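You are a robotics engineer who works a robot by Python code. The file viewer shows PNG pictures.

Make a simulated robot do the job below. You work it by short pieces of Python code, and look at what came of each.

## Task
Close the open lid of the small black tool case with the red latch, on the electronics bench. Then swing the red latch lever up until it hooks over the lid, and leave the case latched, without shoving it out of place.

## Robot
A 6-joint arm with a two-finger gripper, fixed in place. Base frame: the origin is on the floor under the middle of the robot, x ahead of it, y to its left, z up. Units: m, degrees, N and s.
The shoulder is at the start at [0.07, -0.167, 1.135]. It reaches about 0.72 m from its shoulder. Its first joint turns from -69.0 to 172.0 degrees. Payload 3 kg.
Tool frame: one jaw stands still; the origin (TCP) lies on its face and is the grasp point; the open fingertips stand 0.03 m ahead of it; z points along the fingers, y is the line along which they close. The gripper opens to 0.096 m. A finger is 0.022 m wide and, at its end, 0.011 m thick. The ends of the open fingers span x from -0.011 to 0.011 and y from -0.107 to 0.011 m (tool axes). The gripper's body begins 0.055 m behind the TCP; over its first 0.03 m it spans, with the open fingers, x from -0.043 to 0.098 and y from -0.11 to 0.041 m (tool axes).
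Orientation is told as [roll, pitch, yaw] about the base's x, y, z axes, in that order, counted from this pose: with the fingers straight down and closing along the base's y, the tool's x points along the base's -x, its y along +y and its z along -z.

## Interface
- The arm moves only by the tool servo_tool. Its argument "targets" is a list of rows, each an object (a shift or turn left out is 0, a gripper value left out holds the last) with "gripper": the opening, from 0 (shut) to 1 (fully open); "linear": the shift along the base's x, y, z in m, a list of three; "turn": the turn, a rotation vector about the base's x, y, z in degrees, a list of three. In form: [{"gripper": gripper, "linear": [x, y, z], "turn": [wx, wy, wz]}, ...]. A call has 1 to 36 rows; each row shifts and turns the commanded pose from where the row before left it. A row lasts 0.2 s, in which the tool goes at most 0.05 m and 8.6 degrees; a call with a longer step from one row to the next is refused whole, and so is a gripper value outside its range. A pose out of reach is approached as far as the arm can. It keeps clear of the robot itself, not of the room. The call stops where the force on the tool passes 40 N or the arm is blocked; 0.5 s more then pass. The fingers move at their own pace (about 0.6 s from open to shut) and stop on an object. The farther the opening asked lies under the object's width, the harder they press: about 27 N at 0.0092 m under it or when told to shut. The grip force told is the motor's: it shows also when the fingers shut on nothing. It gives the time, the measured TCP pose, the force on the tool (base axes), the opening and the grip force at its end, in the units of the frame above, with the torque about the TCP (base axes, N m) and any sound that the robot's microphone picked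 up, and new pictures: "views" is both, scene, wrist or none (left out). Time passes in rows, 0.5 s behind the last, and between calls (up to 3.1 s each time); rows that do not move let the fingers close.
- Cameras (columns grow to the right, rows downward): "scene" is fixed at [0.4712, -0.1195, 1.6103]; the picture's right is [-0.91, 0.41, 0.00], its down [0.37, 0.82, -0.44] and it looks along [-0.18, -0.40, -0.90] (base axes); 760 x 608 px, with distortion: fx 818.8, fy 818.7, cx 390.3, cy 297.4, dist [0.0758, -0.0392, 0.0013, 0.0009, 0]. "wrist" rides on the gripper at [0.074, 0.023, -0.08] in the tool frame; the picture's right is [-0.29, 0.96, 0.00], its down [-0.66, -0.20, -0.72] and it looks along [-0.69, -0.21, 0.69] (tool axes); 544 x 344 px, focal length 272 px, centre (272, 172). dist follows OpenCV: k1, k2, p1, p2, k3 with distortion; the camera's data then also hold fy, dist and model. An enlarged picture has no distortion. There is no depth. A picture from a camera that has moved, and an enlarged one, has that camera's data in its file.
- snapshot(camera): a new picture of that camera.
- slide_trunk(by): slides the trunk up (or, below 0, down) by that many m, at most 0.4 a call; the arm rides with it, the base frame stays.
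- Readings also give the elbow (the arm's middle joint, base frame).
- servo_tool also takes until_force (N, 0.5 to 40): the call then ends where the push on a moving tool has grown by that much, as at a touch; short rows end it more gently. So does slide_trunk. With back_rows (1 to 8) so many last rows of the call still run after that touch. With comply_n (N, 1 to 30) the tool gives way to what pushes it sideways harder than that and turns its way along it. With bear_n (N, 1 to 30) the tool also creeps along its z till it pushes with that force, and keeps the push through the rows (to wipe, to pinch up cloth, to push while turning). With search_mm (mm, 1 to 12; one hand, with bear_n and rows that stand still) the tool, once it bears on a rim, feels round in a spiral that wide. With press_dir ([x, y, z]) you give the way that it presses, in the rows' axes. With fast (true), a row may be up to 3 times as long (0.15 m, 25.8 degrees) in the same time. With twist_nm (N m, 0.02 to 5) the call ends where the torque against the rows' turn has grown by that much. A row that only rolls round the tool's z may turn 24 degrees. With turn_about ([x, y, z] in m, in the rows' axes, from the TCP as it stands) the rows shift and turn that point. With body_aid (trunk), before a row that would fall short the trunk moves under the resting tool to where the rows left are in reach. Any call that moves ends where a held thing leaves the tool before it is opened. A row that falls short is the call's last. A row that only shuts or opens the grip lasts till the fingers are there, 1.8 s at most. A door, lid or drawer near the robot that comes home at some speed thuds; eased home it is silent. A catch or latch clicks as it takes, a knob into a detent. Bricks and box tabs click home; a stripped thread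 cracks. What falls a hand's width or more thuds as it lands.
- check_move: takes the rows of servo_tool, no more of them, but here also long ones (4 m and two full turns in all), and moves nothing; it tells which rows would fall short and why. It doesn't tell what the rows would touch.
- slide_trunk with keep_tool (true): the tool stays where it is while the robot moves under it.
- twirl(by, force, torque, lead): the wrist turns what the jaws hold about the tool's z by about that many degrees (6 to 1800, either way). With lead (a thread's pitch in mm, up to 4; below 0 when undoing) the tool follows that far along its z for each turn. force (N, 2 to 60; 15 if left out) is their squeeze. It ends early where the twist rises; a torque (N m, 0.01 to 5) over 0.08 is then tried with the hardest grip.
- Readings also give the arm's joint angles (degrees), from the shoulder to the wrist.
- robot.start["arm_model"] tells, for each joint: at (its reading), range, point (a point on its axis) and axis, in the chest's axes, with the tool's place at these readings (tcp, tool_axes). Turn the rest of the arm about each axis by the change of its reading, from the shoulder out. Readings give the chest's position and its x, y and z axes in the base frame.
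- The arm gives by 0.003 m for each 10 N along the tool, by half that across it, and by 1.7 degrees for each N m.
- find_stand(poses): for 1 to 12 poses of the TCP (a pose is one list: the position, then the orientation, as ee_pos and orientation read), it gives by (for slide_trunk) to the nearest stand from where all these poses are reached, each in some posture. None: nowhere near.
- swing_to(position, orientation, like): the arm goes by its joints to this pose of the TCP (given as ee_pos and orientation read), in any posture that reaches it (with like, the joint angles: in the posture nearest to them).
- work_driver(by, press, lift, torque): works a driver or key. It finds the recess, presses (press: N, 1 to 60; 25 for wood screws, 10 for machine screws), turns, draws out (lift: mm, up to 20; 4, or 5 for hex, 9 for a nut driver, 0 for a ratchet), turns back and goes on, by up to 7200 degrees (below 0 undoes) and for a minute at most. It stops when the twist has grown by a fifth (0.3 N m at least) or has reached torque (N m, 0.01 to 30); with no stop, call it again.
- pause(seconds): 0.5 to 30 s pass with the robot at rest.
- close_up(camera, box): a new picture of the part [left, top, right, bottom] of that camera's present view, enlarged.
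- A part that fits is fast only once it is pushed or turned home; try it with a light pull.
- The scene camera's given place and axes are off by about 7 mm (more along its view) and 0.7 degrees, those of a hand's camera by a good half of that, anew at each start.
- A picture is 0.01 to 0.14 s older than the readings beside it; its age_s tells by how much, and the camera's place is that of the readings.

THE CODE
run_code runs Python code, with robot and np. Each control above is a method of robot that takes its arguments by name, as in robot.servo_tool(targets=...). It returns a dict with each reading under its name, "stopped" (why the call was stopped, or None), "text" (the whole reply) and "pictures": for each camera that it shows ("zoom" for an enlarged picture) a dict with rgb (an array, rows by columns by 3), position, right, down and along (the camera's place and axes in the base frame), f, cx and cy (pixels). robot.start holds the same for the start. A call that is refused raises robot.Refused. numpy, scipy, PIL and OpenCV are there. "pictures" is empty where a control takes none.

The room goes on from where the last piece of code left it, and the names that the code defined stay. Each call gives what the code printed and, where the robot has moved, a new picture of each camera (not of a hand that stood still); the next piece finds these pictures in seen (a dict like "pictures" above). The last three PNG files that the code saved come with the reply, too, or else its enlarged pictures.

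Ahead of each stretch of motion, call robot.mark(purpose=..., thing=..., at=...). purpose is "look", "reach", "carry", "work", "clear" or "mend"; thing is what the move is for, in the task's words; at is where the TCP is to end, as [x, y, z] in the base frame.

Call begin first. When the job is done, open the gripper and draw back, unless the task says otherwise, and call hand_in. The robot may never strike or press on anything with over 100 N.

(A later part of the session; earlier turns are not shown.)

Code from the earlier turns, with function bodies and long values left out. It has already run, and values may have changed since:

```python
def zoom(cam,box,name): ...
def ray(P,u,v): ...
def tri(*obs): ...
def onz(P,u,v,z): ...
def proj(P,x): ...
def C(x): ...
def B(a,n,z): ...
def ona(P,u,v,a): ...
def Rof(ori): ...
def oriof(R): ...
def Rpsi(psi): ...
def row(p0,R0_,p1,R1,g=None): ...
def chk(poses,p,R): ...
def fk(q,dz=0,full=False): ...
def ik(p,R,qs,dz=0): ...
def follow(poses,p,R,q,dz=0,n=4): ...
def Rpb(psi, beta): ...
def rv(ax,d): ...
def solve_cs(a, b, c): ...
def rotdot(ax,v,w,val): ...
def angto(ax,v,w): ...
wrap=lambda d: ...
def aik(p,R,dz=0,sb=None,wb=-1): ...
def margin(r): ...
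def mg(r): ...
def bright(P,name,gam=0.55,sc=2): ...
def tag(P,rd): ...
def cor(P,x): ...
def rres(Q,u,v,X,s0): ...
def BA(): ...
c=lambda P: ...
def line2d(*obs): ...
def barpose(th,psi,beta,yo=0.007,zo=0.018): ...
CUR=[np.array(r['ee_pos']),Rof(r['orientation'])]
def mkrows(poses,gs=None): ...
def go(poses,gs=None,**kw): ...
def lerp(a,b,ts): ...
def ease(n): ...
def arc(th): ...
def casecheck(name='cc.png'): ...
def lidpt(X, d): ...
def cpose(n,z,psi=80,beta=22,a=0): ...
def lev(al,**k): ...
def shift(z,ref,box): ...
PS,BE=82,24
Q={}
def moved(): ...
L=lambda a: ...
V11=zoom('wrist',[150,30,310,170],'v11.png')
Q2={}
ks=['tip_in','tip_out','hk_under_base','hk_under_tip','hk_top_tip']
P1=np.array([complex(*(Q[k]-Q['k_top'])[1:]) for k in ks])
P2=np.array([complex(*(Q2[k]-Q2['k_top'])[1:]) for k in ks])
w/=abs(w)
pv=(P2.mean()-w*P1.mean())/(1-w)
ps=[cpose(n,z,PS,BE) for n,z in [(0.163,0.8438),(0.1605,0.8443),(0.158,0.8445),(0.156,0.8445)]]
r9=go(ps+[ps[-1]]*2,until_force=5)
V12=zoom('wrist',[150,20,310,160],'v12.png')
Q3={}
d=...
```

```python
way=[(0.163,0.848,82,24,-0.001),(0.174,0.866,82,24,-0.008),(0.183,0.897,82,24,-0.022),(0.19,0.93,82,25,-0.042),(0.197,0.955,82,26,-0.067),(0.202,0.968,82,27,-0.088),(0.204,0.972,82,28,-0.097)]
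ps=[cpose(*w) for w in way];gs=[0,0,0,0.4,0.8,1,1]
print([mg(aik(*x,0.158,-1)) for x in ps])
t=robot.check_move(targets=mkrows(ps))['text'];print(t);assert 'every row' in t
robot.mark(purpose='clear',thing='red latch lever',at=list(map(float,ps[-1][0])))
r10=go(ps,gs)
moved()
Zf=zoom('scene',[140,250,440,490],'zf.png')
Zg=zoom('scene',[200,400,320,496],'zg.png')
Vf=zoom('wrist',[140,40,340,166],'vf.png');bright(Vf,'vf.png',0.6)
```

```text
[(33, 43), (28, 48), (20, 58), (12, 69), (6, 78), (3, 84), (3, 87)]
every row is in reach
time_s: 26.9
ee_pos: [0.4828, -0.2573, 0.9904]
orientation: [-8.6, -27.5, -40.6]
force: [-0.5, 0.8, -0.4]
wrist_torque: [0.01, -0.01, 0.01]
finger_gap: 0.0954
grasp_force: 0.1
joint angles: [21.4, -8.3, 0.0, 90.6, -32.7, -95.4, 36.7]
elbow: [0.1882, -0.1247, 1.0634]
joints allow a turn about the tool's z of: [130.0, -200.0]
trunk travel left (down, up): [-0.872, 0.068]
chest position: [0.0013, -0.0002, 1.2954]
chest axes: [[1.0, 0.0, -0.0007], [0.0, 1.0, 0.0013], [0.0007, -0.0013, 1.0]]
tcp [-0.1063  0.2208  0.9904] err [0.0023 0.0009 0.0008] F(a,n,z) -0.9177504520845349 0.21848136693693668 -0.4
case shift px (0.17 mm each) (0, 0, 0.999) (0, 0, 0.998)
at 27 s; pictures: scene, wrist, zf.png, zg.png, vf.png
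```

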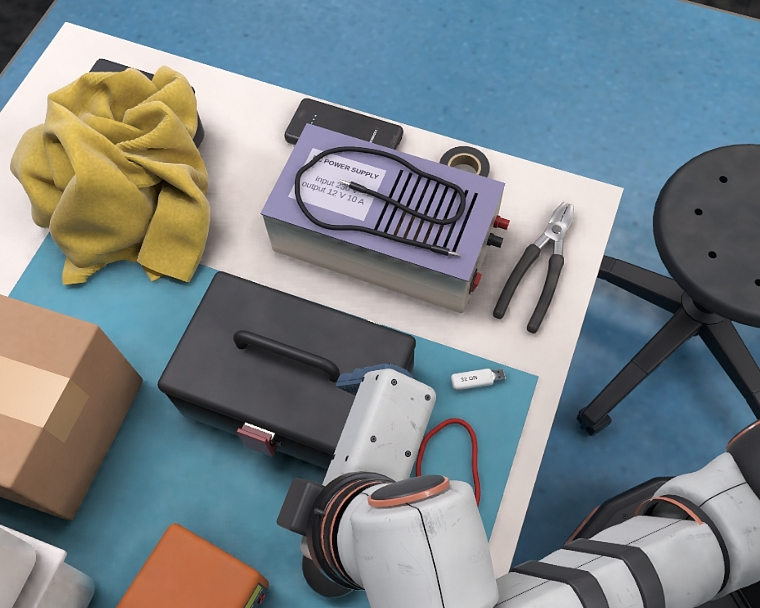

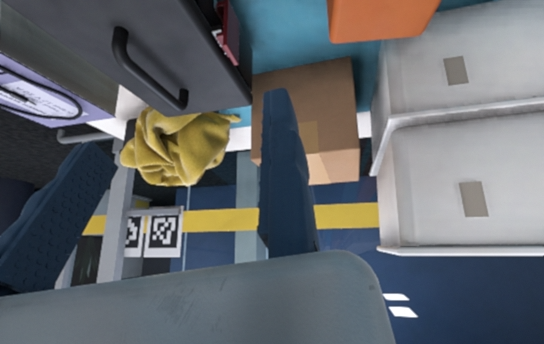

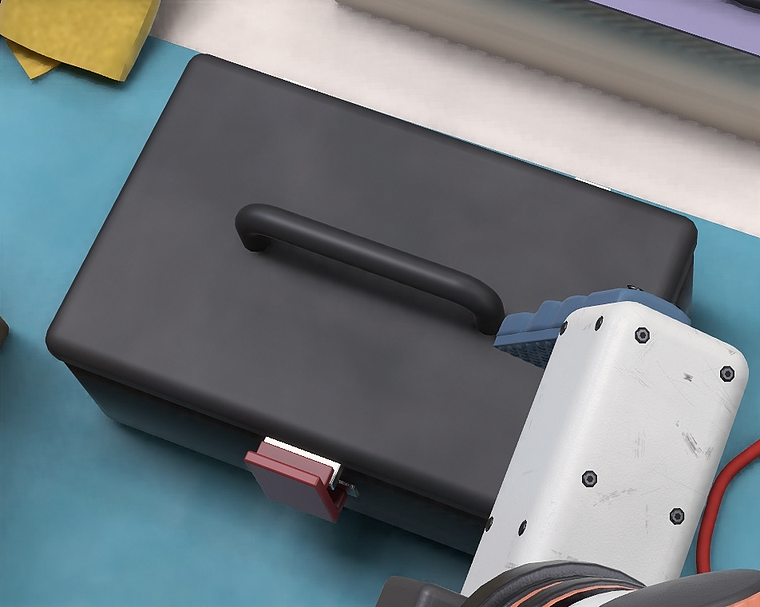

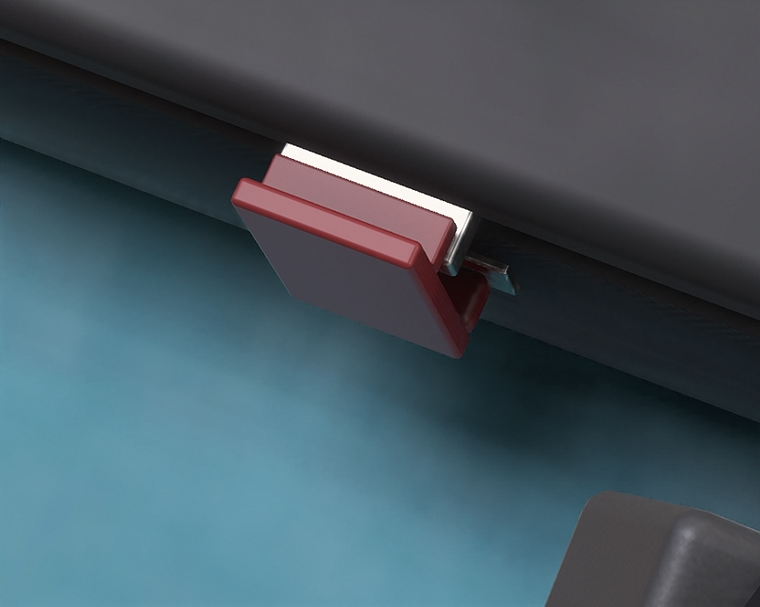

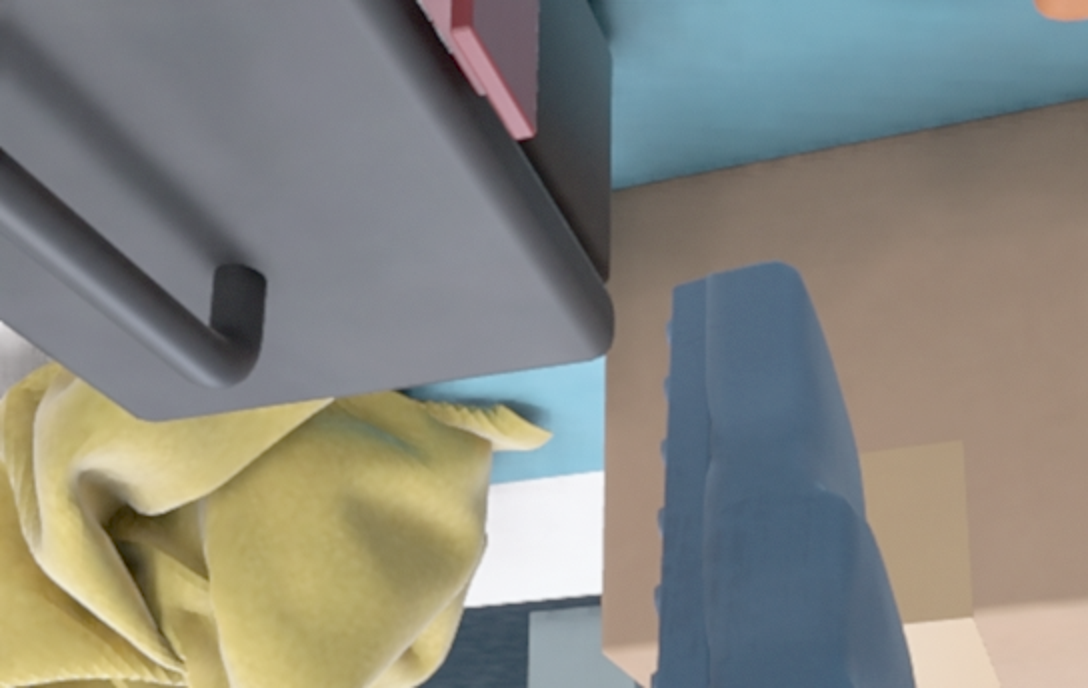

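Request:
hand_in()

```text
Handed in.
```

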